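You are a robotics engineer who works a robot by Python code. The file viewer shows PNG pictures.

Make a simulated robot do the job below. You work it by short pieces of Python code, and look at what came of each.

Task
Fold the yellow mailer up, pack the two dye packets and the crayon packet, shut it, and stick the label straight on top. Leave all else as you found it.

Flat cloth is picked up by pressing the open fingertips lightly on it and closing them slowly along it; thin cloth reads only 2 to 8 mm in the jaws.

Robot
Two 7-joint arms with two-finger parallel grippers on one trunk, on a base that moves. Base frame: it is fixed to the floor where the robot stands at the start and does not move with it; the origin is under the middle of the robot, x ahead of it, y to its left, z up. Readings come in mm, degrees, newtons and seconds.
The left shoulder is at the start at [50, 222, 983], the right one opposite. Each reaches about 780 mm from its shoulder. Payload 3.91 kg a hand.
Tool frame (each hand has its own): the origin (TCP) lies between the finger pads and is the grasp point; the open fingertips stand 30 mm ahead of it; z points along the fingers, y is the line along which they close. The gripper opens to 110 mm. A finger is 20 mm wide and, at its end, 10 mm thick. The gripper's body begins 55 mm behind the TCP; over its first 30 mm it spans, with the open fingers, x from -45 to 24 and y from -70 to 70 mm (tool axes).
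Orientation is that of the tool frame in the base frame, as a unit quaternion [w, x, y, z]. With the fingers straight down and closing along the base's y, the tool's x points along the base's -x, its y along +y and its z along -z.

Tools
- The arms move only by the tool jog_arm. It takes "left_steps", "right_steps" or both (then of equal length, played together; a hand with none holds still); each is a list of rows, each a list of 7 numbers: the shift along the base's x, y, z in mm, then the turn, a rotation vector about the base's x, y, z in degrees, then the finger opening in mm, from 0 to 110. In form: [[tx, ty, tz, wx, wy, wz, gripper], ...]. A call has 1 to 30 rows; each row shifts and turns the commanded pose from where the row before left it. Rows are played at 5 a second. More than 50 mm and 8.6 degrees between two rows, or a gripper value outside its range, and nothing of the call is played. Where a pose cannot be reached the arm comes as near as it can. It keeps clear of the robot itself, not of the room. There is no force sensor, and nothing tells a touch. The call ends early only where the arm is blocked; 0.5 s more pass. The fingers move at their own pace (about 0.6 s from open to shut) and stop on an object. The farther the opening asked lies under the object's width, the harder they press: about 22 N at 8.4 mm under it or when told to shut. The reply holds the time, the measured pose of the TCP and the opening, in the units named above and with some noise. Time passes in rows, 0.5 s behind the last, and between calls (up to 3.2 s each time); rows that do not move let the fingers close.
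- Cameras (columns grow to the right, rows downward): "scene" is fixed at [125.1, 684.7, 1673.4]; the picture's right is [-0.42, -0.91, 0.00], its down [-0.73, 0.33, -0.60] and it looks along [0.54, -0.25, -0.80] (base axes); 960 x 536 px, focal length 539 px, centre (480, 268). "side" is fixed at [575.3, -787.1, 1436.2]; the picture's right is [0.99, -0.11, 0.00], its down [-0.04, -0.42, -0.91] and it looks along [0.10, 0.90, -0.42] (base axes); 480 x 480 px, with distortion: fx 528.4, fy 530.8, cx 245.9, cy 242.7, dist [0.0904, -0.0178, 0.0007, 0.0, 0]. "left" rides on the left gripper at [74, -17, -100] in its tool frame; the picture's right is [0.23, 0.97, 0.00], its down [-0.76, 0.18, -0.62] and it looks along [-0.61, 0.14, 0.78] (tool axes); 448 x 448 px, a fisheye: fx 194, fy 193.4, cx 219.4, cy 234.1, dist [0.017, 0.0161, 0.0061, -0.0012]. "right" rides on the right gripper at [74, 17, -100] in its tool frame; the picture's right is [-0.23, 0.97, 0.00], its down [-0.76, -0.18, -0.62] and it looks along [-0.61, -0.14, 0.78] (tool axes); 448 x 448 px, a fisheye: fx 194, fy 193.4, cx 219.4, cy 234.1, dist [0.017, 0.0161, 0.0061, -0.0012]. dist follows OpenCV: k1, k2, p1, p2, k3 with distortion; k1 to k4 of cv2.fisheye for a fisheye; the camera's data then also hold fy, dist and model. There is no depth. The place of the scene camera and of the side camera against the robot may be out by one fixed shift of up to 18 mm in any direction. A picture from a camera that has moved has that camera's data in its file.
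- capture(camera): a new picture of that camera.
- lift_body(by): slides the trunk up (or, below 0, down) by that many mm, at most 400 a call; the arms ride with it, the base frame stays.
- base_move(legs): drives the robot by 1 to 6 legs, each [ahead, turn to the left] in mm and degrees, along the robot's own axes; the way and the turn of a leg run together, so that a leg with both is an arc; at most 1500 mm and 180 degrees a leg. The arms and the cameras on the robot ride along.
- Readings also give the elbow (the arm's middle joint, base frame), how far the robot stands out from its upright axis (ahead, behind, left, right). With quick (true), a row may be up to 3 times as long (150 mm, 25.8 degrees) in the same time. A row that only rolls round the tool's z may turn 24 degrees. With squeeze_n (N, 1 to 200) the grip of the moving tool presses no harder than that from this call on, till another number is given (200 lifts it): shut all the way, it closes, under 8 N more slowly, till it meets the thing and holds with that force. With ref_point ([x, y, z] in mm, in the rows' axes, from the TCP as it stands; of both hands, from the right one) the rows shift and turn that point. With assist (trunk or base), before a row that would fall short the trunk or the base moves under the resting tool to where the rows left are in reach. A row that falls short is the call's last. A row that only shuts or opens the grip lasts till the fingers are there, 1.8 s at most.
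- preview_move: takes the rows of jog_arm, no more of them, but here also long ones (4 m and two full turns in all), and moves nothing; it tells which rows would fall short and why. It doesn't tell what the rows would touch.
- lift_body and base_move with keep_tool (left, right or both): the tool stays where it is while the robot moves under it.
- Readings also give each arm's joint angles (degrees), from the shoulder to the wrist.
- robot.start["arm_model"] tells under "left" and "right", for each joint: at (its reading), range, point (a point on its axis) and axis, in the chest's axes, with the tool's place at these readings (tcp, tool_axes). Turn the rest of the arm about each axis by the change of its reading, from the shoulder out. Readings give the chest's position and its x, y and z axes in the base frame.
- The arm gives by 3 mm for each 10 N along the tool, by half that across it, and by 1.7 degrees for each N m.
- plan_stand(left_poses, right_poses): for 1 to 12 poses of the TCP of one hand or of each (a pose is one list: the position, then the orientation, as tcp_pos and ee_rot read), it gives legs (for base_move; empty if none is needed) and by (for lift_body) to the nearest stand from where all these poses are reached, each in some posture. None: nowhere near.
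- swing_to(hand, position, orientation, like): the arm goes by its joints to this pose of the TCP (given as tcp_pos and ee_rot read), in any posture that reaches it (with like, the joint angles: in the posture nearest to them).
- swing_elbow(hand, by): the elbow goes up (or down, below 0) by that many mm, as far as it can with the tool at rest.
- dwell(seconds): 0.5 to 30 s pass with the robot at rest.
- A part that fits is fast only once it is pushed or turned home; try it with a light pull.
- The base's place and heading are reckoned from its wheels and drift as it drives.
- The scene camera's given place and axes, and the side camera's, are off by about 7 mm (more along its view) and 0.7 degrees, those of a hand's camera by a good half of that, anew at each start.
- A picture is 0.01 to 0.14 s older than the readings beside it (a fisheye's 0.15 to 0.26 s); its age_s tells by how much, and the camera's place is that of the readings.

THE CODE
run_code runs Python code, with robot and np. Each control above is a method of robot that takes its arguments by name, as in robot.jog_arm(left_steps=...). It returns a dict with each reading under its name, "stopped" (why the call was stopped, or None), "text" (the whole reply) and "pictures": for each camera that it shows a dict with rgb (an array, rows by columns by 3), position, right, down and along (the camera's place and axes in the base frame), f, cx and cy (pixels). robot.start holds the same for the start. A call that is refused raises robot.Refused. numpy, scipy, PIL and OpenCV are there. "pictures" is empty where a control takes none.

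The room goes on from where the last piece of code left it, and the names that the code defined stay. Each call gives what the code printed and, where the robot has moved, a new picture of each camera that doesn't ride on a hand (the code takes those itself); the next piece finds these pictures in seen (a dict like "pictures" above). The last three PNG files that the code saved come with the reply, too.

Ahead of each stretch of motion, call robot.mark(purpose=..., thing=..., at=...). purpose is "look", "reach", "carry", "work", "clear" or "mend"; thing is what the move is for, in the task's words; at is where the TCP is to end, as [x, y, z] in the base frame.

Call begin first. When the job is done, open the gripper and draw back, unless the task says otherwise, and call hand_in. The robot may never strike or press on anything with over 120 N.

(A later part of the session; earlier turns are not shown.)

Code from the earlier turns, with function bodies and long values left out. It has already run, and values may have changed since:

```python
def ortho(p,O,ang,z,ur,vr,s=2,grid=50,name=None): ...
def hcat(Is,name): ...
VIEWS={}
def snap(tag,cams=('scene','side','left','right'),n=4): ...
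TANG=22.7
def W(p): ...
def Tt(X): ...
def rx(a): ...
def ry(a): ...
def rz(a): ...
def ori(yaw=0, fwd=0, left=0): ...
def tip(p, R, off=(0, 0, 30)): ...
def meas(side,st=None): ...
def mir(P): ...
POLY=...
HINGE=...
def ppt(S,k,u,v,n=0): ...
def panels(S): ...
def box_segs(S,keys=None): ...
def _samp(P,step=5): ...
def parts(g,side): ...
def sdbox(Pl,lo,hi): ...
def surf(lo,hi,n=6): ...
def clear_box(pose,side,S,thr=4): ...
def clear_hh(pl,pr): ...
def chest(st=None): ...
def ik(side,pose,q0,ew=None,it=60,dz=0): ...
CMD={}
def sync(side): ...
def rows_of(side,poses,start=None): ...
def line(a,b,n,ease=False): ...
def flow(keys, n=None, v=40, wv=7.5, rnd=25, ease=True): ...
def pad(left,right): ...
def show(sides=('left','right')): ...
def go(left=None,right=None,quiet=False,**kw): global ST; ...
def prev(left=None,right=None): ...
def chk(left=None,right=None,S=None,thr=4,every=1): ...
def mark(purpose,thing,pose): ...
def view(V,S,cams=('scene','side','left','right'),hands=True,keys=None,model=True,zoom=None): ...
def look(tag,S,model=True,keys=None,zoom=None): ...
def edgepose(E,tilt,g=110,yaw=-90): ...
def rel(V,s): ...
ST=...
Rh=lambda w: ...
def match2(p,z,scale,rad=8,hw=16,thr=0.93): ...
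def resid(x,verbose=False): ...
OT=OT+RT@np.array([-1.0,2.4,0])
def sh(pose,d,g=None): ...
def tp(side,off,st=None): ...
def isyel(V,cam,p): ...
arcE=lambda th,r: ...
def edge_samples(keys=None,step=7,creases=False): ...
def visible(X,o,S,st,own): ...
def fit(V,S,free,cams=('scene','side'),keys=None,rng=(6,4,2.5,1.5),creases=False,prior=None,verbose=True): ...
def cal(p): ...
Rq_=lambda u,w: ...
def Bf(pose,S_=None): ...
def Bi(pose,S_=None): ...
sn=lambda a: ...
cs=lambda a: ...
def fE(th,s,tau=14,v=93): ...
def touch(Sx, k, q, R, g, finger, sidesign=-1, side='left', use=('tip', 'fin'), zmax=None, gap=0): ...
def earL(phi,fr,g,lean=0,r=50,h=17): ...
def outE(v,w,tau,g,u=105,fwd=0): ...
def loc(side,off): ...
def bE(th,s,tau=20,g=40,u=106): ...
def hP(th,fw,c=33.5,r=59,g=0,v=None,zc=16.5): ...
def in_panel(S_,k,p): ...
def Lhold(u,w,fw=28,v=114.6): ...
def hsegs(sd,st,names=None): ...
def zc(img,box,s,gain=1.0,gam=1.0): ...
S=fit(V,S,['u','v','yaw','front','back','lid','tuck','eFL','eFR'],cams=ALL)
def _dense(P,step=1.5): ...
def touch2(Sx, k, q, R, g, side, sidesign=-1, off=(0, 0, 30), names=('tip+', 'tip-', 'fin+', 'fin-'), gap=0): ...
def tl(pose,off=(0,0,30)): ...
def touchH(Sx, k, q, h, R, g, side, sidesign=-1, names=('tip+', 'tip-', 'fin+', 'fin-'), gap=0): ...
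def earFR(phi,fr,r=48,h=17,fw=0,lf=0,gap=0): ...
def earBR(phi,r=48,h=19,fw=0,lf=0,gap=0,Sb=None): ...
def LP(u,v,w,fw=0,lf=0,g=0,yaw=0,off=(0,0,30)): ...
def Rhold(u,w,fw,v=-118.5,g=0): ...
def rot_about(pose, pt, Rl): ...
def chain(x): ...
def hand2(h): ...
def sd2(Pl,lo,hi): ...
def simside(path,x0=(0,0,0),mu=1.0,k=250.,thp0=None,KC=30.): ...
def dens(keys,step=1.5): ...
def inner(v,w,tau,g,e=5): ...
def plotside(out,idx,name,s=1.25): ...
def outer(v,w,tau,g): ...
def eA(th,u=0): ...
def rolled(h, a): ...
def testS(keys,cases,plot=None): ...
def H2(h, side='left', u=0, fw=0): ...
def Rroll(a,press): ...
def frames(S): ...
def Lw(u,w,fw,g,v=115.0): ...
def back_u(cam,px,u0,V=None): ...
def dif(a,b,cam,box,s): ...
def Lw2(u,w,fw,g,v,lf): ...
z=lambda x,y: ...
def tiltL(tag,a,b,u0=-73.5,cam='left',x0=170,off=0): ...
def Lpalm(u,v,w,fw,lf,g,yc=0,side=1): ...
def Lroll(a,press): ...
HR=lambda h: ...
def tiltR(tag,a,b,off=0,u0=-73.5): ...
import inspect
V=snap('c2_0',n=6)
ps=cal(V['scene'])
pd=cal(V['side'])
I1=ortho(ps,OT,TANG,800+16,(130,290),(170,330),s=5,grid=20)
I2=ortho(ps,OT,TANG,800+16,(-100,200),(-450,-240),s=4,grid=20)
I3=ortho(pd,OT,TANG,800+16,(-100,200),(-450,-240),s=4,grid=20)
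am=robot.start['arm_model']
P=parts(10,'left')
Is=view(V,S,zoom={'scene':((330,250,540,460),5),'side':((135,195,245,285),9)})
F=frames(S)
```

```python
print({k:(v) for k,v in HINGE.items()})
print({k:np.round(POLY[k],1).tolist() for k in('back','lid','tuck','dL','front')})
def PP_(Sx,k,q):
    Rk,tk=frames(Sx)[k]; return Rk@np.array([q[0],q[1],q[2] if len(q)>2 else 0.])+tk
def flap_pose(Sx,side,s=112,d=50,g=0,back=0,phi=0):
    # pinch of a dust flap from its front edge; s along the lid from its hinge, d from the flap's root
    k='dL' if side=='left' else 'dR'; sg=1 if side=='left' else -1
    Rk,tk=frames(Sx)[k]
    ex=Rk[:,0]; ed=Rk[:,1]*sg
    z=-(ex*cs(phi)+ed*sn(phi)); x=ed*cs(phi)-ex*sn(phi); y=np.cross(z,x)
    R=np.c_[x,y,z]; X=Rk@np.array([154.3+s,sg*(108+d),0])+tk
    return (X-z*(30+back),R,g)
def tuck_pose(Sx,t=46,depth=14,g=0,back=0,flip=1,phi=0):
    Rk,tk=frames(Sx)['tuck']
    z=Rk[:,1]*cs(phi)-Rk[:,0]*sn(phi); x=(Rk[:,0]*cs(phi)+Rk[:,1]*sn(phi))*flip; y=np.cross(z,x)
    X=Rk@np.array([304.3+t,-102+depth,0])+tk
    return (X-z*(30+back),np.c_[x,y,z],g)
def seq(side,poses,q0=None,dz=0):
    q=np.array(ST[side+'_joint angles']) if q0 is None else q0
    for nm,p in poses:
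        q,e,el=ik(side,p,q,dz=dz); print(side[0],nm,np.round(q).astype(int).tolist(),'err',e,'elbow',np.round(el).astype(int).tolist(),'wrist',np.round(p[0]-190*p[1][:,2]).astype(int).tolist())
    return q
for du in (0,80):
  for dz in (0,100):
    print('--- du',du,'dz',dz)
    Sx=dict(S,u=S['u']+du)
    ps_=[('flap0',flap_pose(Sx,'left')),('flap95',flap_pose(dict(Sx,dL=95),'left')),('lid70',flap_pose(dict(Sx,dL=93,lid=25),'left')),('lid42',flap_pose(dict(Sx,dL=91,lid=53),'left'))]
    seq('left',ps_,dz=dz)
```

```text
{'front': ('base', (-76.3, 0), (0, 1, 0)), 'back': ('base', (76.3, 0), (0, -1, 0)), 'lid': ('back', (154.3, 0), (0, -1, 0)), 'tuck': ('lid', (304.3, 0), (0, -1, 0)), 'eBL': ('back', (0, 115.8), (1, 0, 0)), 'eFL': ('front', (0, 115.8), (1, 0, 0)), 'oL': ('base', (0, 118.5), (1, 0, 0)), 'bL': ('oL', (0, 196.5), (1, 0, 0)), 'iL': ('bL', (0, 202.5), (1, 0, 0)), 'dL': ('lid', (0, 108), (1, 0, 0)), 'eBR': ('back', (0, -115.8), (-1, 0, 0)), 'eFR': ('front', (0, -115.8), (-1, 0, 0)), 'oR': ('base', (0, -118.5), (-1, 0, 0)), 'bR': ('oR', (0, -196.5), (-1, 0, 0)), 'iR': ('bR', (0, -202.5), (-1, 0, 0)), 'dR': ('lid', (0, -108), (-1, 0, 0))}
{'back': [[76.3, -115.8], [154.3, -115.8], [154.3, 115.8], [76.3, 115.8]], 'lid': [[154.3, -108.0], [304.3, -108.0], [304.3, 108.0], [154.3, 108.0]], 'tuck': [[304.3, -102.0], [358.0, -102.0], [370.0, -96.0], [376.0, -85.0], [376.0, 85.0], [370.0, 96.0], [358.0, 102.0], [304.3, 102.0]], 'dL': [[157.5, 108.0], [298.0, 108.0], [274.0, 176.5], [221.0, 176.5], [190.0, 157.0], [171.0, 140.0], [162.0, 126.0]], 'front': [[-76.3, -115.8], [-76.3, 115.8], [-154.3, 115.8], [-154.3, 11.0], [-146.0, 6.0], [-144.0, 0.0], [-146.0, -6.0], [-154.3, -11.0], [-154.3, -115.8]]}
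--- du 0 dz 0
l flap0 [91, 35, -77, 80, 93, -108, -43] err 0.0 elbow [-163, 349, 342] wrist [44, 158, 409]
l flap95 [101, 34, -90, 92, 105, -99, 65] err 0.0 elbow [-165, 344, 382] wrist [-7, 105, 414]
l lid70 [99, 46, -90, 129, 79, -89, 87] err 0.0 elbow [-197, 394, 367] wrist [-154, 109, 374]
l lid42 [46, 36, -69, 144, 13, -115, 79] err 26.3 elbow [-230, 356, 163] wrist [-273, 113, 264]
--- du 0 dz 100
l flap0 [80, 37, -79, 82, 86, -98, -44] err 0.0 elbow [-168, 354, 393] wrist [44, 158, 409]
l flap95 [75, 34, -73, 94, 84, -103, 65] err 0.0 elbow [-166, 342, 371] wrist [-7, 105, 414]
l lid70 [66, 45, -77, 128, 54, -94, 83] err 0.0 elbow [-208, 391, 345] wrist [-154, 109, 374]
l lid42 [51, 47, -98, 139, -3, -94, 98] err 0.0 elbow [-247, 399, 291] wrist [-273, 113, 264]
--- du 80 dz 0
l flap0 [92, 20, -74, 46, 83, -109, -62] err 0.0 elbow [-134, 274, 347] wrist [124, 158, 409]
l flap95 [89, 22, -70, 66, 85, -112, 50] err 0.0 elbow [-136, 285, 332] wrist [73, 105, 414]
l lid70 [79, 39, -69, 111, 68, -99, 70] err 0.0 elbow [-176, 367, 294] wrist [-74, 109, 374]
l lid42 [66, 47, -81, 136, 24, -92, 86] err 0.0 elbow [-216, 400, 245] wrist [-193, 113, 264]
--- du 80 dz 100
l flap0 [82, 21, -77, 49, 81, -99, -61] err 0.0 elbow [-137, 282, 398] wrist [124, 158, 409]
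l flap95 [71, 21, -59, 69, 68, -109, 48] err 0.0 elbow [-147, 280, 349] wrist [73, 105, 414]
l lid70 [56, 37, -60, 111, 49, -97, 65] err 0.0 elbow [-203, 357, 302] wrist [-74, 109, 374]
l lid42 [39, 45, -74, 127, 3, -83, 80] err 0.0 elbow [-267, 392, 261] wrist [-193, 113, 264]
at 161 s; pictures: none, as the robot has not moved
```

```python
S2_=fit(V,S,['u','v','yaw','front','back','lid','tuck','dL','dR'],cams=('scene','side'))
print(S2_)
Is=view(V,S2_,hands=False,zoom={'scene':((280,180,540,460),4),'side':((135,130,255,285),7)})
hcat(Is[:2],'a1.png')
```

```text
{'u': -74.4, 'v': 1.4, 'yaw': -0.9, 'front': 84.8, 'back': 86.9, 'lid': -2.8, 'tuck': 0.9, 'dL': 1.4, 'dR': -0.2} n [('scene', 156), ('side', 123)] med 0.31
{'u': -74.39, 'v': 1.41, 'yaw': -0.93, 'front': 84.78, 'eFL': 89, 'eFR': 89, 'eBL': 89, 'back': 86.88, 'lid': -2.75, 'tuck': 0.93, 'eBR': 89, 'oL': 89.5, 'bL': 80, 'iL': 100, 'oR': 89.5, 'bR': 87, 'iR': 93, 'dL': 1.35, 'dR': -0.17}
at 161 s; pictures: a1.png
```

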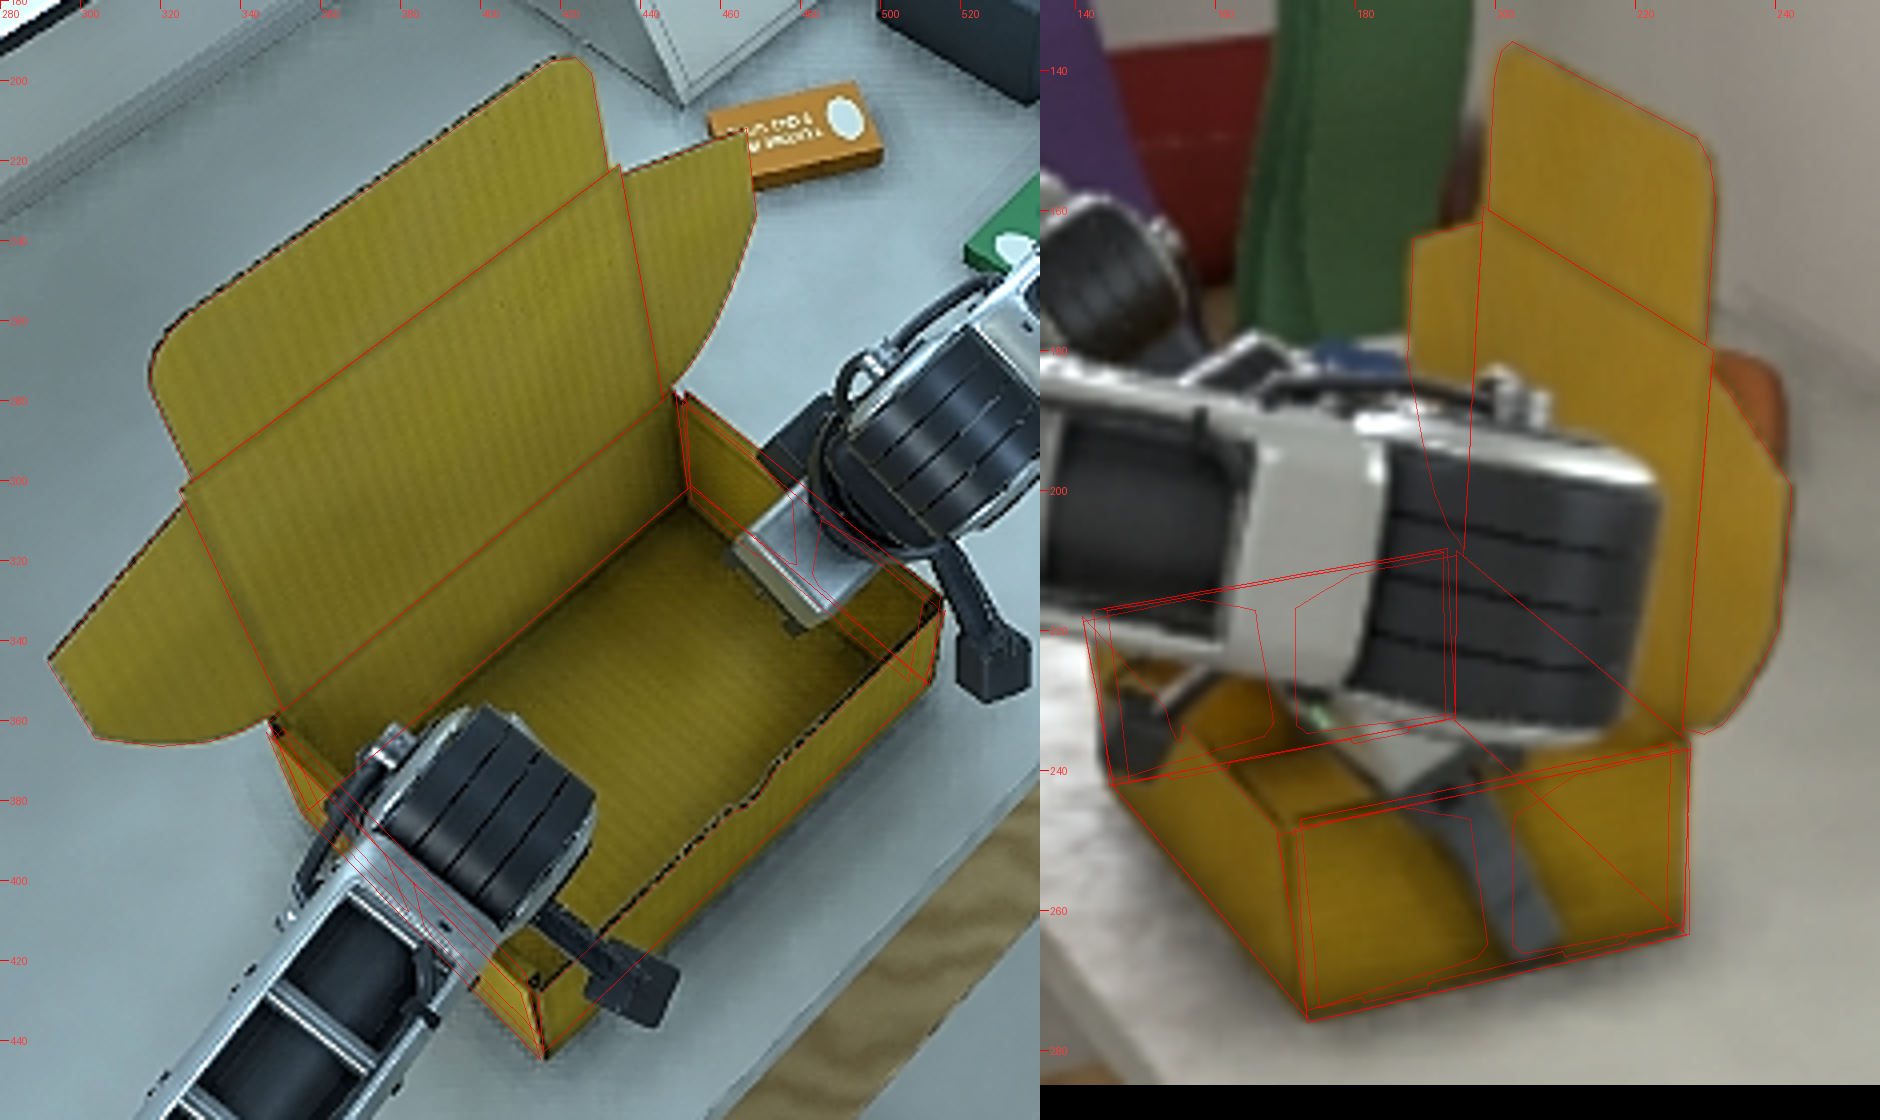

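```python
S.update(u=-76.0,v=2.0,front=87,back=86,lid=-2)
def TP(u,v,w,yaw,fw=0,g=0,off=(0,0,30)):
    # table-frame pose; the lean fw is about the tool's own closing axis
    R=rz(yaw)@ori(0,fw,0); return (np.array([u,v,w],float)-R@np.array(off,float),R,g)
PK={'purple':(191,255,-21.,84,50.5),'orange':(113,-312,59.7,83.5,50),'green':(-29.5,-363,93.,93,54)}
def pk_pose(nm,along,fw,g,up=0,wlow=3.0):
    u,v,a,L,Wd=PK[nm]
    p=TP(u+along*cs(a),v+along*sn(a),wlow+10*sn(abs(fw)),a,fw,g)
    return (p[0]-p[1][:,2]*0+np.array([0,0,up]),p[1],g)
gG=pk_pose('green',-10,0,76); gP=pk_pose('purple',3,24,74); gO=pk_pose('orange',-8,0,74)
seq('right',[('green',gG),('place',Bf((np.array([-30,60,36.]),ori(0,0,0),54),dict(S,u=-6))),('orange',gO),('place',Bf((np.array([-30,-60,36.]),ori(0,0,0),54),dict(S,u=-6)))])
seq('left',[('purple',gP),('hover',sh(gP,(0,0,50))),('place',Bf(TP(31,0,10,0,24,50),dict(S,u=-6)))])
L0_=CMD['left']; R0_=CMD['right']
print('meas',meas('left')[0],'cmd',L0_[0])
l1=sh(L0_,(0,0,7.5)); 
pl=line(L0_,l1,2)+[l1]*2+flow([l1,sh(l1,(70,0,0))],n=6)
pr=flow([R0_,sh(R0_,(-6,0,88)),(np.array([-70,-250,150.]),ori(40,10,0),60),sh(gG,(0,0,55))],v=42,wv=7.8)
print(len(pl),len(pr)); print(np.array([tl(p) for p in pr]))
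chk(pl,pr,S=S); prev(pl,pr)
```

```text
] err 0.0 elbow [-158, -197, 252] wrist [-35, 62, 226]
r orange [77, 24, -84, 38, 82, -81, -48] err 0.0 elbow [-173, -355, 270] wrist [109, -319, 223]
r place [71, 16, -84, 85, 72, -89, 67] err 0.0 elbow [-169, -314, 237] wrist [-37, -58, 226]
l purple [68, 32, -67, 47, 73, -61, -8] err 0.0 elbow [-172, 336, 240] wrist [110, 286, 208]
l hover [72, 35, -66, 52, 73, -67, -5] err 0.0 elbow [-172, 347, 260] wrist [110, 286, 258]
l place [70, 21, -88, 94, 48, -81, 78] err 0.0 elbow [-151, 277, 234] wrist [-64, 3, 211]
meas [-69.5 116.1  37.7] cmd [-68.8 115.1  30.6]
10 16
[[   7.  -117.8   42.9]
 [   4.2 -117.9   84.1]
 [   3.9 -129.2  107. ]
 [   6.2 -152.9  109.8]
 [   8.5 -176.9  112.4]
 [  10.7 -201.2  114.9]
 [  12.9 -225.6  117.6]
 [  15.4 -249.2  118.8]
 [  20.2 -267.8  112.1]
 [  25.6 -285.   103.2]
 [  30.9 -302.3   94.3]
 [  36.3 -319.7   85.4]
 [  41.6 -337.1   76.6]
 [  47.  -354.7   67.7]
 [  51.  -368.    61.1]
 [  52.9 -374.2   58. ]]
left 16 rows; max step 14.9 0.0
right 16 rows; max step 41.2 7.7
0 (109.9, 'body/body') ('L', {'tip+/base': 0.8, 'tip-/base': 0.8, 'tip+/eBL': -4.5, 'tip-/eBL': 2.8, 'fin+/eBL': -4.6, 'fin-/eBL': 2.9, 'fin+/eFL': -4.5, 'fin-/eFL': 2.7, 'body/eFL': -1.9, 'tip+/oL': -5.4, 'fin+/oL': -6.7, 'body/oL': -3.6, 'fin+/bL': -6.7, 'fin-/bL': -0.8, 'body/bL': -4.8, 'tip+/iL': -0.3, 'tip-/iL': -1.4, 'fin+/iL': -0.8, 'fin-/iL': -1.2, 'body/iL': -4.8, 'tip+/table': 2.9, 'tip-/table': 2.9}) ('R', {})
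1 (113.3, 'body/body') ('L', {'tip+/eBL': -4.5, 'tip-/eBL': 2.8, 'fin+/eBL': -4.6, 'fin-/eBL': 2.9, 'fin+/eFL': -4.5, 'fin-/eFL': 2.8, 'body/eFL': 1.6, 'tip+/oL': -5.4, 'fin+/oL': -6.7, 'body/oL': -1.1, 'fin+/bL': -6.7, 'fin-/bL': -0.8, 'body/bL': -1.7, 'tip+/iL': -0.4, 'tip-/iL': -1.3, 'fin+/iL': -0.8, 'fin-/iL': -1.2, 'body/iL': -1.7}) ('R', {})
2 (130.8, 'body/body') ('L', {'tip+/eBL': -4.5, 'tip-/eBL': 2.8, 'fin+/eBL': -4.6, 'fin-/eBL': 2.9, 'fin+/eFL': -4.5, 'fin-/eFL': 2.8, 'body/eFL': 1.6, 'tip+/oL': -5.4, 'fin+/oL': -6.7, 'body/oL': -1.1, 'fin+/bL': -6.7, 'fin-/bL': -0.8, 'body/bL': -1.7, 'tip+/iL': -0.4, 'tip-/iL': -1.3, 'fin+/iL': -0.8, 'fin-/iL': -1.2, 'body/iL': -1.7}) ('R', {})
3 (153.9, 'body/body') ('L', {'tip+/eBL': -4.5, 'tip-/eBL': 2.8, 'fin+/eBL': -4.6, 'fin-/eBL': 2.9, 'fin+/eFL': -4.5, 'fin-/eFL': 2.8, 'body/eFL': 1.6, 'tip+/oL': -5.4, 'fin+/oL': -6.7, 'body/oL': -1.1, 'fin+/bL': -6.7, 'fin-/bL': -0.8, 'body/bL': -1.7, 'tip+/iL': -0.4, 'tip-/iL': -1.3, 'fin+/iL': -0.8, 'fin-/iL': -1.2, 'body/iL': -1.7}) ('R', {})
4 (177.7, 'body/body') ('L', {'tip+/eBL': -4.2, 'tip-/eBL': 2.5, 'fin+/eBL': -4.4, 'fin-/eBL': 2.6, 'fin+/eFL': -3.4, 'fin-/eFL': 2.8, 'body/eFL': 2.5, 'tip+/oL': -5.5, 'fin+/oL': -6.5, 'body/oL': -0.8, 'fin+/bL': -6.5, 'fin-/bL': -0.9, 'body/bL': -1.9, 'tip+/iL': -0.2, 'tip-/iL': -1.5, 'fin+/iL': -0.6, 'fin-/iL': -1.3, 'body/iL': -1.9}) ('R', {})
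5 (203.8, 'body/body') ('L', {'tip+/eBL': -3.7, 'tip-/eBL': 2.0, 'fin+/eBL': -4.2, 'fin-/eBL': 2.1, 'tip+/oL': -5.7, 'fin+/oL': -6.3, 'body/oL': -0.8, 'fin+/bL': -6.3, 'fin-/bL': -1.1, 'body/bL': -1.9, 'tip+/iL': 0.0, 'tip-/iL': -1.7, 'fin+/iL': -0.4, 'fin-/iL': -1.5, 'body/iL': -1.9}) ('R', {})
6 (231.1, 'body/body') ('L', {'cam/front': -1.0, 'tip+/eBL': -3.2, 'tip-/eBL': 1.5, 'fin+/eBL': -3.7, 'fin-/eBL': 1.7, 'cam/eFL': 2.6, 'tip+/oL': -5.6, 'tip-/oL': 4.0, 'fin+/oL': -6.1, 'body/oL': -0.9, 'fin+/bL': -6.1, 'fin-/bL': -1.4, 'body/bL': -1.9, 'cam/bL': 0.7, 'tip+/iL': 0.2, 'tip-/iL': -1.9, 'fin+/iL': -0.2, 'fin-/iL': -1.8, 'body/iL': -1.9, 'cam/iL': 0.7}) ('R', {})
7 (257.9, 'body/body') ('L', {'tip+/back': -2.5, 'tip-/back': -2.9, 'tip+/eBL': -2.7, 'tip-/eBL': 1.0, 'fin+/eBL': -3.2, 'fin-/eBL': 1.1, 'cam/eFL': 2.0, 'tip+/oL': -5.4, 'tip-/oL': 3.7, 'fin+/oL': -5.8, 'fin-/oL': 3.9, 'body/oL': -0.9, 'fin+/bL': -5.8, 'fin-/bL': -1.6, 'body/bL': -1.8, 'cam/bL': -0.8, 'tip+/iL': 0.5, 'tip-/iL': -2.2, 'fin+/iL': 0.1, 'fin-/iL': -2.0, 'body/iL': -1.8, 'cam/iL': -0.8}) ('R', {})
8 (277.5, 'wrist/wrist') ('L', {'tip+/back': -2.3, 'tip-/back': -5.7, 'fin+/back': -2.3, 'fin-/back': -5.2, 'side/lid': -2.3, 'tip+/eBL': -2.4, 'tip-/eBL': 0.8, 'fin+/eBL': -2.9, 'fin-/eBL': 0.8, 'body/eBL': 3.8, 'cam/eFL': 2.0, 'tip+/oL': -5.2, 'tip-/oL': 3.6, 'fin+/oL': -5.6, 'fin-/oL': 3.7, 'body/oL': -0.9, 'fin+/bL': -5.6, 'fin-/bL': -1.8, 'body/bL': -1.9, 'cam/bL': -1.0, 'tip+/iL': 0.7, 'tip-/iL': -2.3, 'fin+/iL': 0.2, 'fin-/iL': -2.2, 'body/iL': -1.7, 'cam/iL': -1.0, 'side/dL': -2.2}) ('R', {})
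9 (295.7, 'body/side') ('L', {'tip+/back': -2.2, 'tip-/back': -5.6, 'fin+/back': -2.2, 'fin-/back': -6.6, 'side/lid': -5.8, 'tip+/eBL': -2.2, 'tip-/eBL': 0.7, 'fin+/eBL': -2.7, 'fin-/eBL': 0.7, 'body/eBL': 1.8, 'cam/eFL': 2.0, 'tip+/oL': -5.1, 'tip-/oL': 3.5, 'fin+/oL': -5.6, 'fin-/oL': 3.6, 'body/oL': -0.7, 'fin+/bL': -5.6, 'fin-/bL': -1.9, 'body/bL': -1.7, 'cam/bL': -1.0, 'tip+/iL': 0.8, 'tip-/iL': -1.0, 'fin+/iL': 0.3, 'fin-/iL': -2.3, 'body/iL': -1.5, 'cam/iL': -1.0, 'side/dL': -6.5}) ('R', {})
10 (311.6, 'body/side') ('L', {'tip+/back': -2.2, 'tip-/back': -5.6, 'fin+/back': -2.2, 'fin-/back': -6.6, 'side/lid': -5.8, 'tip+/eBL': -2.2, 'tip-/eBL': 0.7, 'fin+/eBL': -2.7, 'fin-/eBL': 0.7, 'body/eBL': 1.8, 'cam/eFL': 2.0, 'tip+/oL': -5.1, 'tip-/oL': 3.5, 'fin+/oL': -5.6, 'fin-/oL': 3.6, 'body/oL': -0.7, 'fin+/bL': -5.6, 'fin-/bL': -1.9, 'body/bL': -1.7, 'cam/bL': -1.0, 'tip+/iL': 0.8, 'tip-/iL': -1.0, 'fin+/iL': 0.3, 'fin-/iL': -2.3, 'body/iL': -1.5, 'cam/iL': -1.0, 'side/dL': -6.5}) ('R', {})
11 (328.7, 'body/side') ('L', {'tip+/back': -2.2, 'tip-/back': -5.6, 'fin+/back': -2.2, 'fin-/back': -6.6, 'side/lid': -5.8, 'tip+/eBL': -2.2, 'tip-/eBL': 0.7, 'fin+/eBL': -2.7, 'fin-/eBL': 0.7, 'body/eBL': 1.8, 'cam/eFL': 2.0, 'tip+/oL': -5.1, 'tip-/oL': 3.5, 'fin+/oL': -5.6, 'fin-/oL': 3.6, 'body/oL': -0.7, 'fin+/bL': -5.6, 'fin-/bL': -1.9, 'body/bL': -1.7, 'cam/bL': -1.0, 'tip+/iL': 0.8, 'tip-/iL': -1.0, 'fin+/iL': 0.3, 'fin-/iL': -2.3, 'body/iL': -1.5, 'cam/iL': -1.0, 'side/dL': -6.5}) ('R', {})
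12 (346.9, 'body/side') ('L', {'tip+/back': -2.2, 'tip-/back': -5.6, 'fin+/back': -2.2, 'fin-/back': -6.6, 'side/lid': -5.8, 'tip+/eBL': -2.2, 'tip-/eBL': 0.7, 'fin+/eBL': -2.7, 'fin-/eBL': 0.7, 'body/eBL': 1.8, 'cam/eFL': 2.0, 'tip+/oL': -5.1, 'tip-/oL': 3.5, 'fin+/oL': -5.6, 'fin-/oL': 3.6, 'body/oL': -0.7, 'fin+/bL': -5.6, 'fin-/bL': -1.9, 'body/bL': -1.7, 'cam/bL': -1.0, 'tip+/iL': 0.8, 'tip-/iL': -1.0, 'fin+/iL': 0.3, 'fin-/iL': -2.3, 'body/iL': -1.5, 'cam/iL': -1.0, 'side/dL': -6.5}) ('R', {})
13 (366.1, 'body/side') ('L', {'tip+/back': -2.2, 'tip-/back': -5.6, 'fin+/back': -2.2, 'fin-/back': -6.6, 'side/lid': -5.8, 'tip+/eBL': -2.2, 'tip-/eBL': 0.7, 'fin+/eBL': -2.7, 'fin-/eBL': 0.7, 'body/eBL': 1.8, 'cam/eFL': 2.0, 'tip+/oL': -5.1, 'tip-/oL': 3.5, 'fin+/oL': -5.6, 'fin-/oL': 3.6, 'body/oL': -0.7, 'fin+/bL': -5.6, 'fin-/bL': -1.9, 'body/bL': -1.7, 'cam/bL': -1.0, 'tip+/iL': 0.8, 'tip-/iL': -1.0, 'fin+/iL': 0.3, 'fin-/iL': -2.3, 'body/iL': -1.5, 'cam/iL': -1.0, 'side/dL': -6.5}) ('R', {})
14 (379.6, 'body/side') ('L', {'tip+/back': -2.2, 'tip-/back': -5.6, 'fin+/back': -2.2, 'fin-/back': -6.6, 'side/lid': -5.8, 'tip+/eBL': -2.2, 'tip-/eBL': 0.7, 'fin+/eBL': -2.7, 'fin-/eBL': 0.7, 'body/eBL': 1.8, 'cam/eFL': 2.0, 'tip+/oL': -5.1, 'tip-/oL': 3.5, 'fin+/oL': -5.6, 'fin-/oL': 3.6, 'body/oL': -0.7, 'fin+/bL': -5.6, 'fin-/bL': -1.9, 'body/bL': -1.7, 'cam/bL': -1.0, 'tip+/iL': 0.8, 'tip-/iL': -1.0, 'fin+/iL': 0.3, 'fin-/iL': -2.3, 'body/iL': -1.5, 'cam/iL': -1.0, 'side/dL': -6.5}) ('R', {})
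15 (384.4, 'body/side') ('L', {'tip+/back': -2.2, 'tip-/back': -5.6, 'fin+/back': -2.2, 'fin-/back': -6.6, 'side/lid': -5.8, 'tip+/eBL': -2.2, 'tip-/eBL': 0.7, 'fin+/eBL': -2.7, 'fin-/eBL': 0.7, 'body/eBL': 1.8, 'cam/eFL': 2.0, 'tip+/oL': -5.1, 'tip-/oL': 3.5, 'fin+/oL': -5.6, 'fin-/oL': 3.6, 'body/oL': -0.7, 'fin+/bL': -5.6, 'fin-/bL': -1.9, 'body/bL': -1.7, 'cam/bL': -1.0, 'tip+/iL': 0.8, 'tip-/iL': -1.0, 'fin+/iL': 0.3, 'fin-/iL': -2.3, 'body/iL': -1.5, 'cam/iL': -1.0, 'side/dL': -6.5}) ('R', {})
every row is in reach
at 161 s; pictures: scene, side
```

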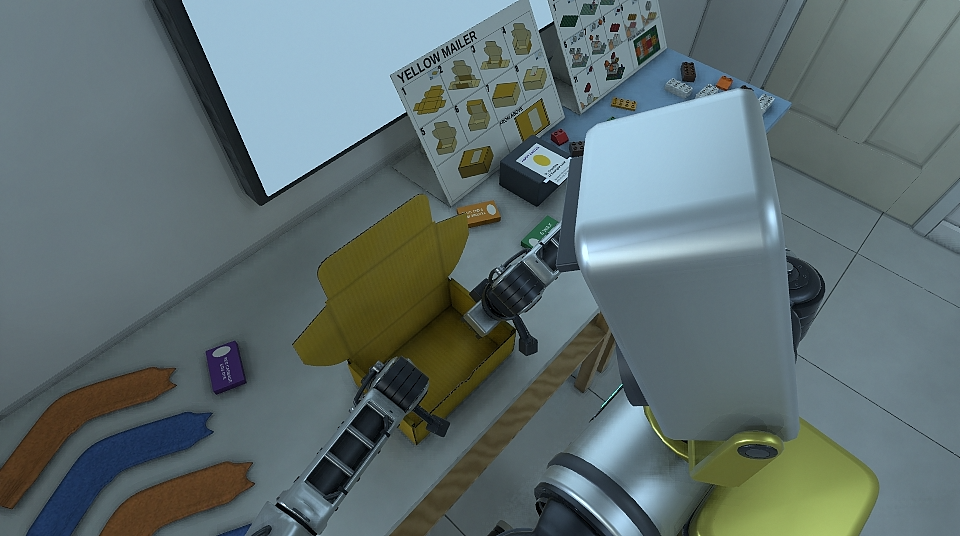

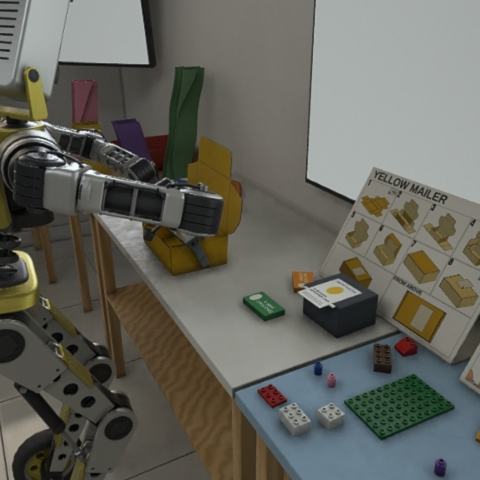

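```python
def chk2(left=None,right=None,S_=None,thr=5):
    n=max(len(left or []),len(right or [])); out={}
    for sd,pp in(('left',left),('right',right)):
        if not pp: continue
        for i,p in enumerate(pp):
            Sx=S_[min(i,len(S_)-1)] if isinstance(S_,list) else (S_ or S)
            for k,v in clear_box(p,sd,Sx,thr).items():
                kk=sd[0]+':'+k
                if kk not in out or v<out[kk][0]: out[kk]=(v,i)
    g=lambda pp,sd,i:(pp[min(i,len(pp)-1)] if pp else CMD[sd])
    hh=min((clear_hh(g(left,'left',i),g(right,'right',i)),i) for i in range(n))
    print('rows',len(left or []),len(right or []),'hands',hh,out)
pr=flow([R0_,sh(R0_,(-6,0,98)),(np.array([-70,-250,155.]),ori(40,10,0),60),sh(gG,(0,0,55))],v=42,wv=7.8)
chk2(None,pr)
mark('work','yellow mailer',pl[-1])
go(pl,pr)
V=snap('d1')
hcat([zc(V['left']['rgb'],(0,0,448,448),2,1.3),zc(V['right']['rgb'],(0,0,448,448),2,1.3)],'c.png')
```

```text
rows 0 16 hands ((110.1, 'body/body'), 0) {}
["left joints allow a turn about the tool's z of: [270.0, -160.0]", "right joints allow a turn about the tool's z of: [230.0, -100.0]"]
t 165.2 chest [-483.  -17.  335.]
left tcp [ -0.4 116.6  37.5] err [-1.7  1.4 -0.6] rot err [-0.1  0.9  0.1] g 9.4 q [66, 42, -84, 108, 48, -77, 70] elb [-199.  378.  239.]
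right tcp [ -30.9 -375.5   88.9] err [-1.9 -2.5  0.9] rot err [ 0.1 -0.2  0. ] g 76.0 q [86, 60, -95, 92, 88, -81, -64] elb [-289. -496.  321.]
at 165 s; pictures: scene, side, c.png
```

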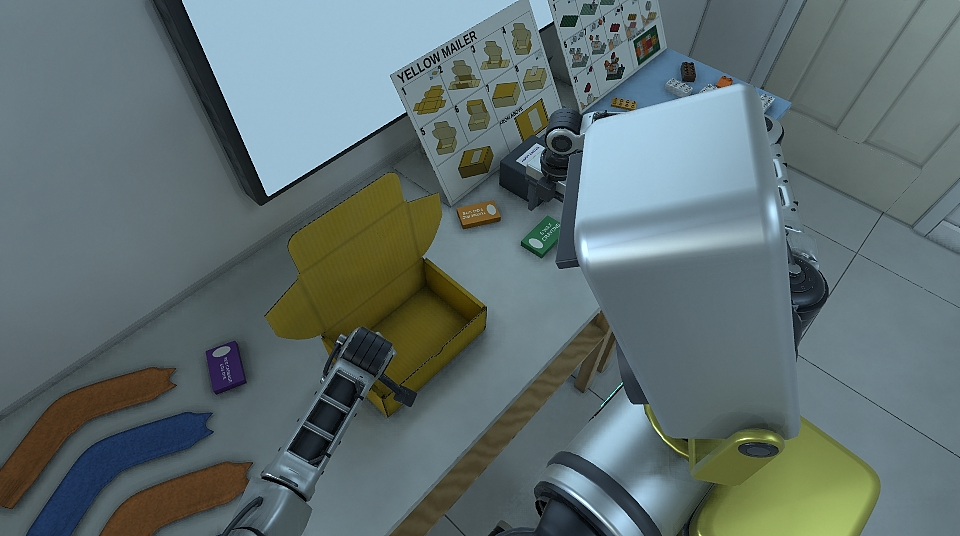

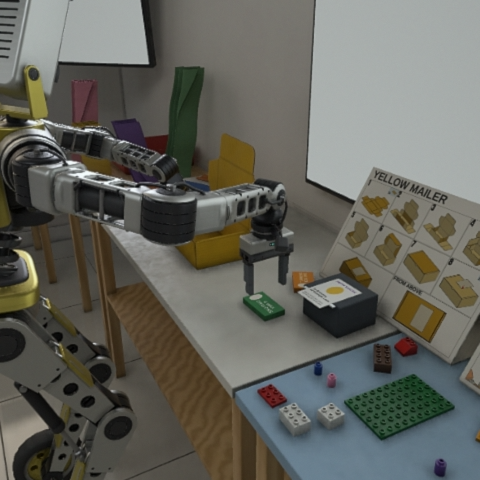

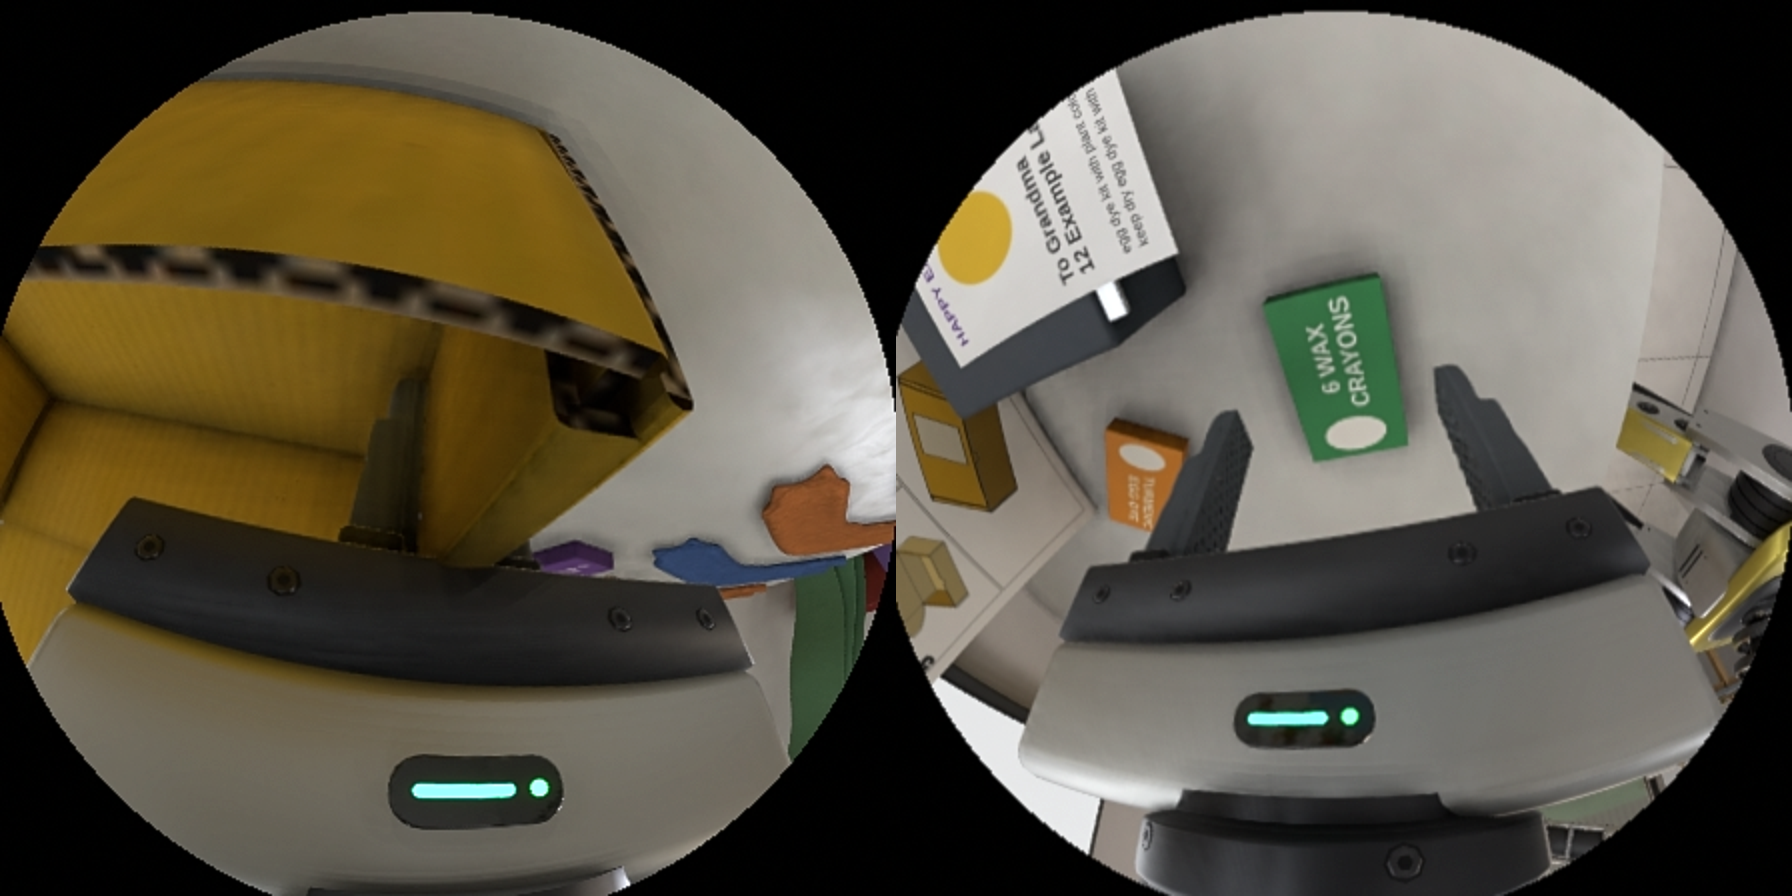

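```python
S['u']+=70
S=fit(V,S,['u','v','yaw','front','back','lid','tuck','dL','dR'],cams=('scene','side'))
pr_=cal(V['right']); ps=cal(V['scene']); pd=cal(V['side'])
I2=ortho(pr_,OT,TANG,800+16,(-100,200),(-450,-240),s=4,grid=20)
I3=ortho(ps,OT,TANG,800+16,(-100,200),(-450,-240),s=4,grid=20)
hcat([I2,I3],'a2.png')
V0_=VIEWS['c2_0']
Is=[ortho(p,OT,TANG,800+70,(-20,180),(-560,-390),s=3.6,grid=20) for p in (pr_,cal(V0_['scene']),cal(V0_['side']))]
hcat(Is,'b2.png')
hcat([zc(V['scene']['rgb'],(400,230,510,350),8,1.8),zc(V['scene']['rgb'],(300,310,420,430),8,1.8)],'c2.png')
```

```text
{'u': -6.7, 'v': 1.4, 'yaw': -1.0, 'front': 84.8, 'back': 86.6, 'lid': -2.0, 'tuck': -0.0, 'dL': 1.2, 'dR': -0.0} n [('scene', 172), ('side', 73)] med 0.25
at 165 s; pictures: a2.png, b2.png, c2.png
```

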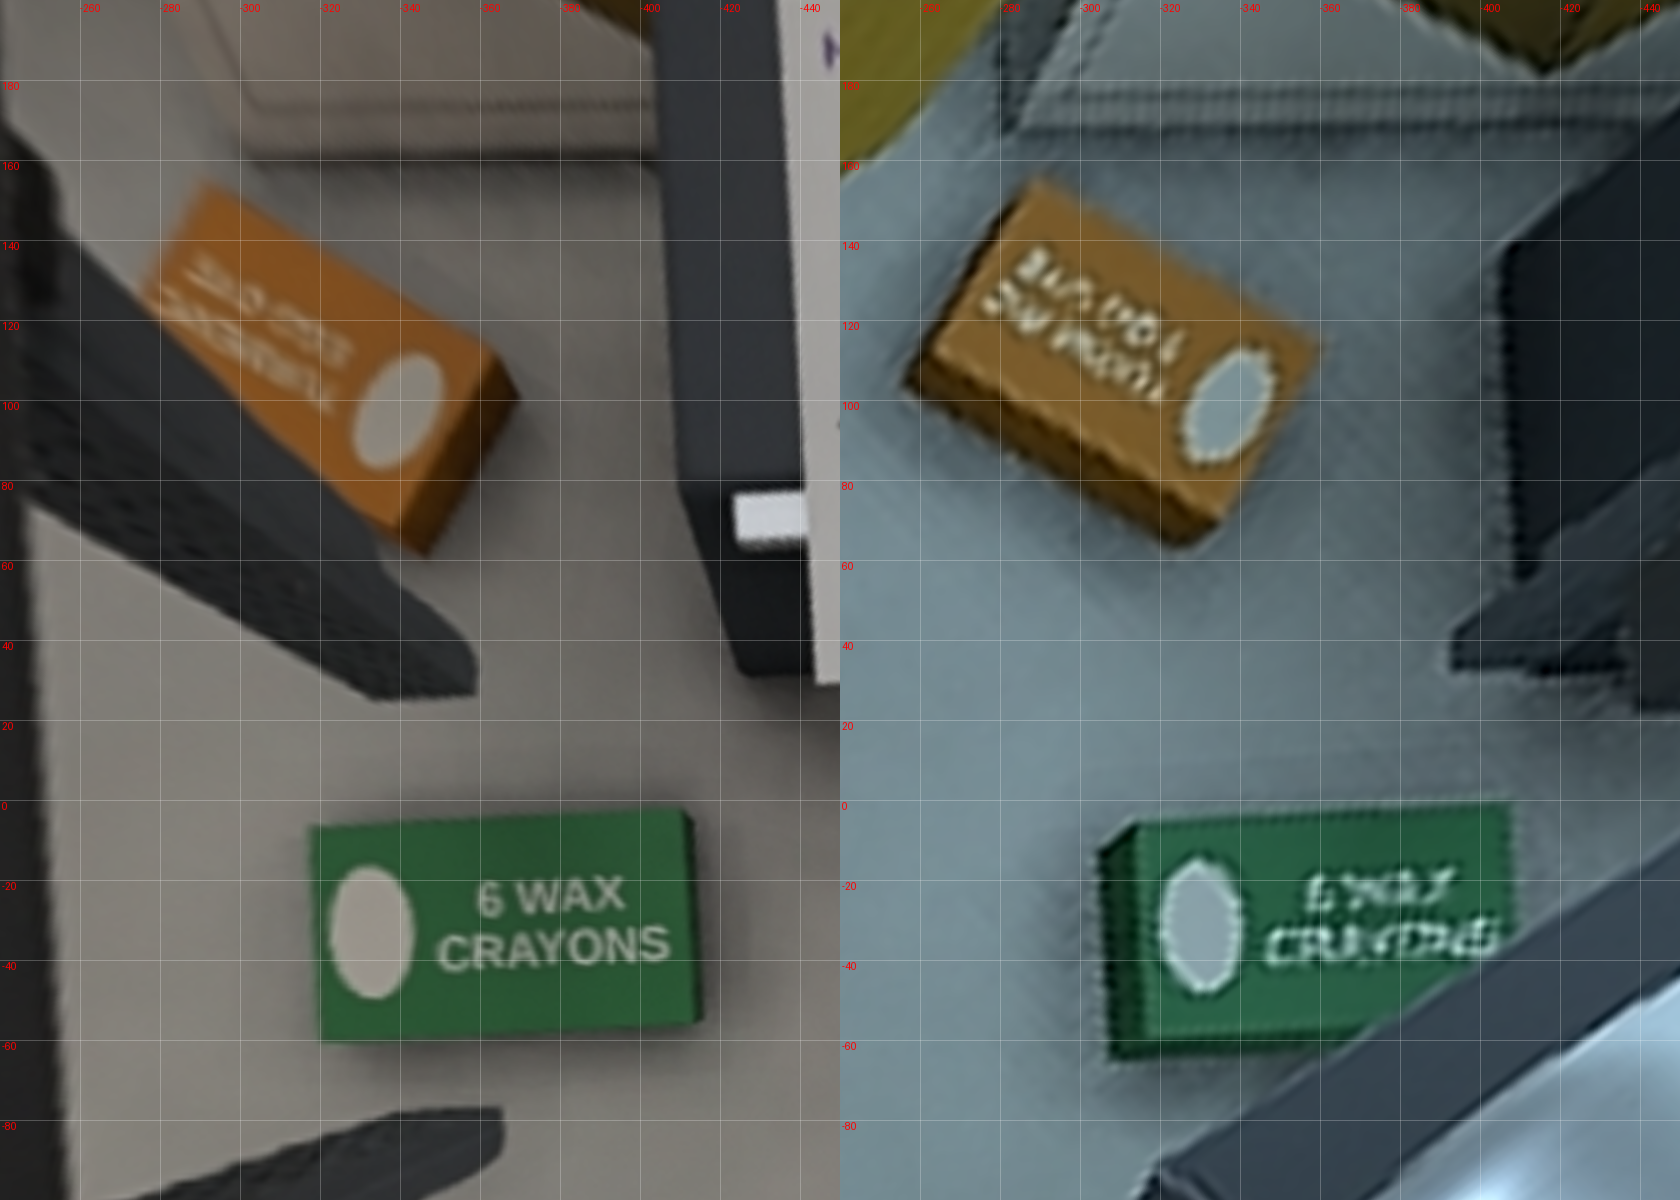

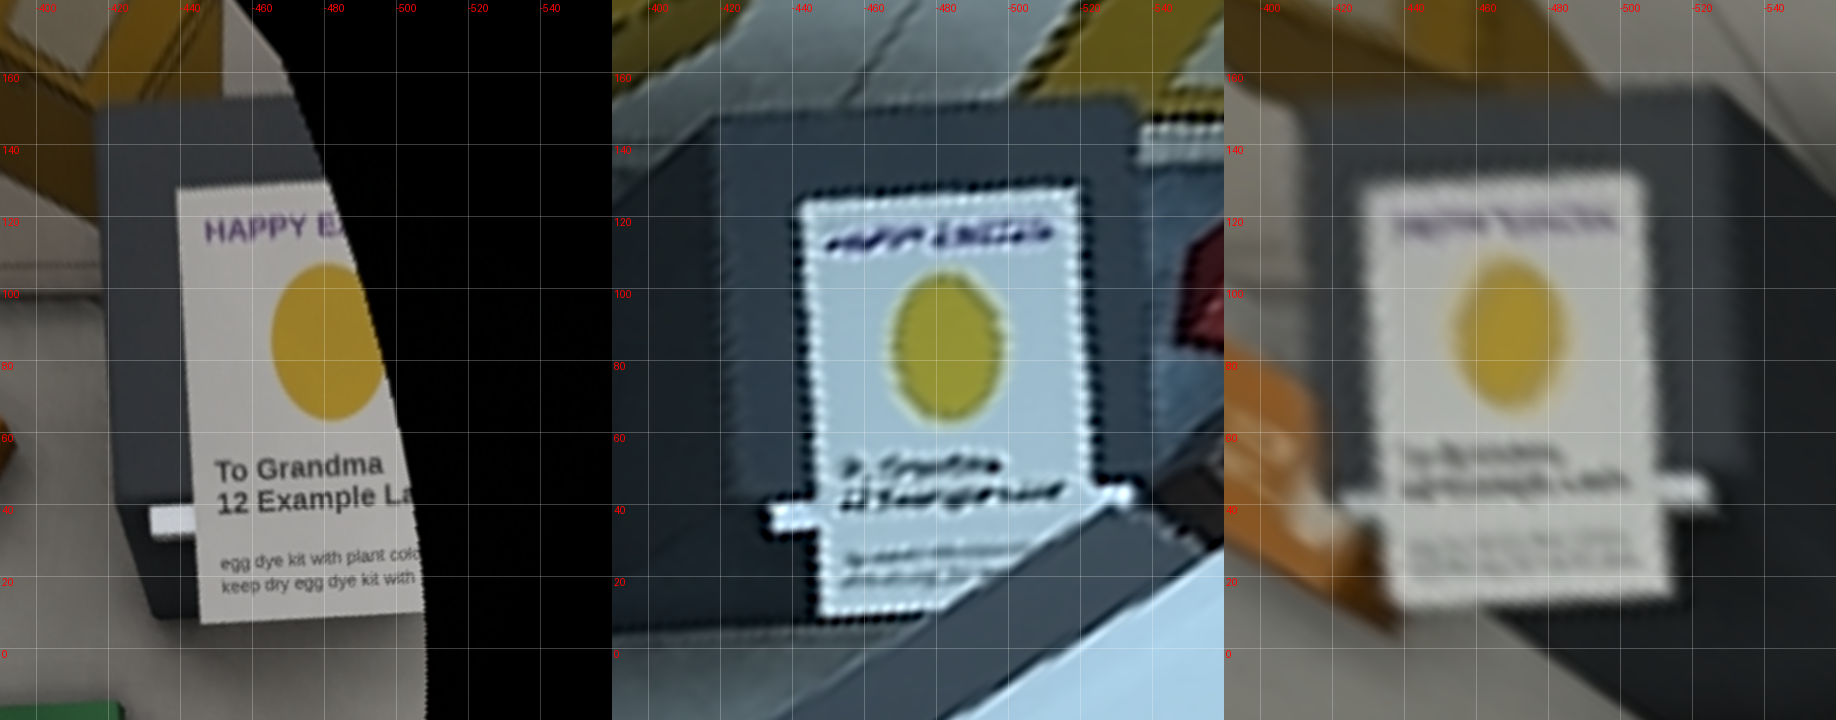

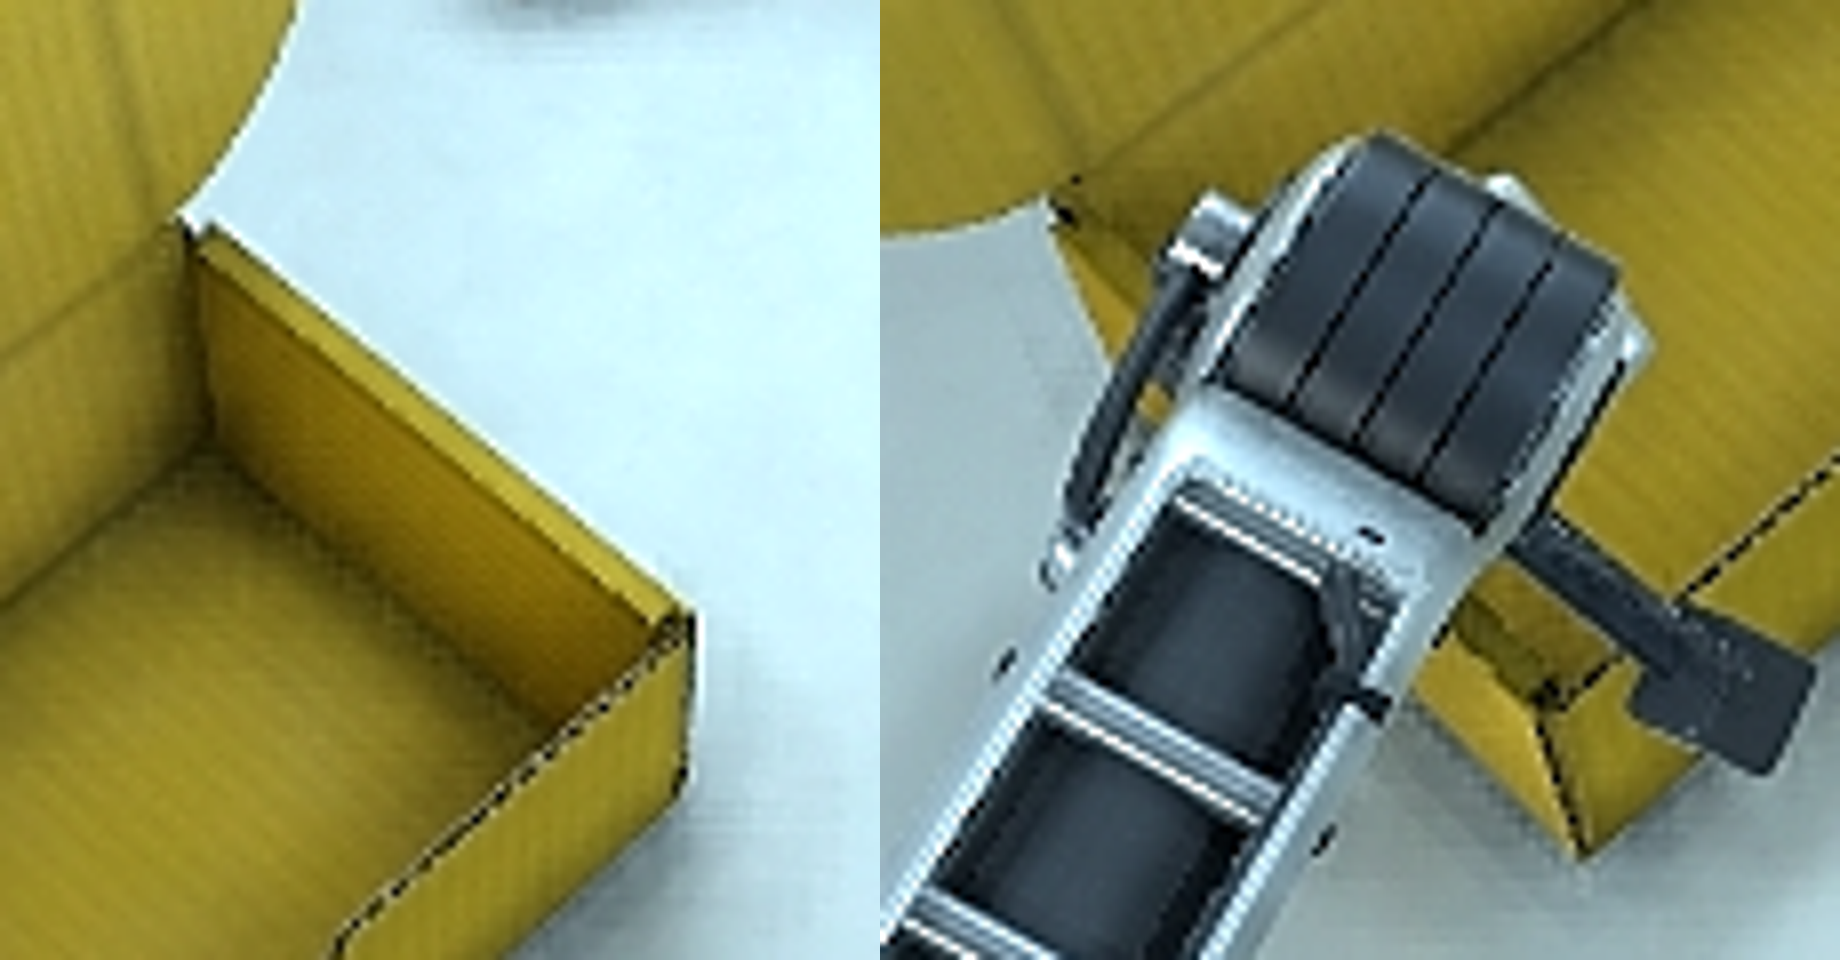

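```python
PK['green']=(-30,-364,93.,93,54); PK['orange']=(112.5,-313,59.7,83.5,50)
gG=pk_pose('green',-8,0,76,wlow=3.5); gG=sh(gG,(1.0,0,0)); gP=pk_pose('purple',-4,19,72,wlow=4)
L0_=CMD['left']; R0_=CMD['right']
l1=sh(L0_,(0,0,0),24)
pl=[l1]+flow([l1,sh(l1,(-8,0,98)),(np.array([22,250,140.]),ori(-8,22,0),50),sh(gP,(-14,5,48))],v=42,wv=7.8)
pr=flow([R0_,gG],n=5); pr=pr+[sh(gG,(0,0,0),48.5)]*4
pr=[R0_]*(len(pl)-len(pr))+pr
chk2(pl[2:],pr); prev(pl,pr)
print(np.array([tl(p) for p in pl]))
seq('left',[('purple',gP)])
```

```text
rows 10 12 hands ((383.7, 'body/side'), 0) {'r:tip+/table': (3.5, 7), 'r:tip-/table': (3.5, 7)}
every row is in reach
[[ 18.1 113.9  10.7]
 [ 16.1 113.8  34.7]
 [ 12.9 113.8  74.7]
 [ 12.2 123.4 105.2]
 [ 18.6 159.2 109.8]
 [ 26.  198.8 110.9]
 [ 34.9 236.5 111.1]
 [ 62.  251.9 101.4]
 [ 98.6 255.5  86.5]
 [135.2 259.1  71.6]
 [162.5 261.9  60.5]
 [175.3 263.2  55.3]]
l purple [70, 30, -69, 41, 73, -66, -10] err 0.0 elbow [-163, 323, 250] wrist [120, 282, 215]
at 165 s; pictures: scene, side
```

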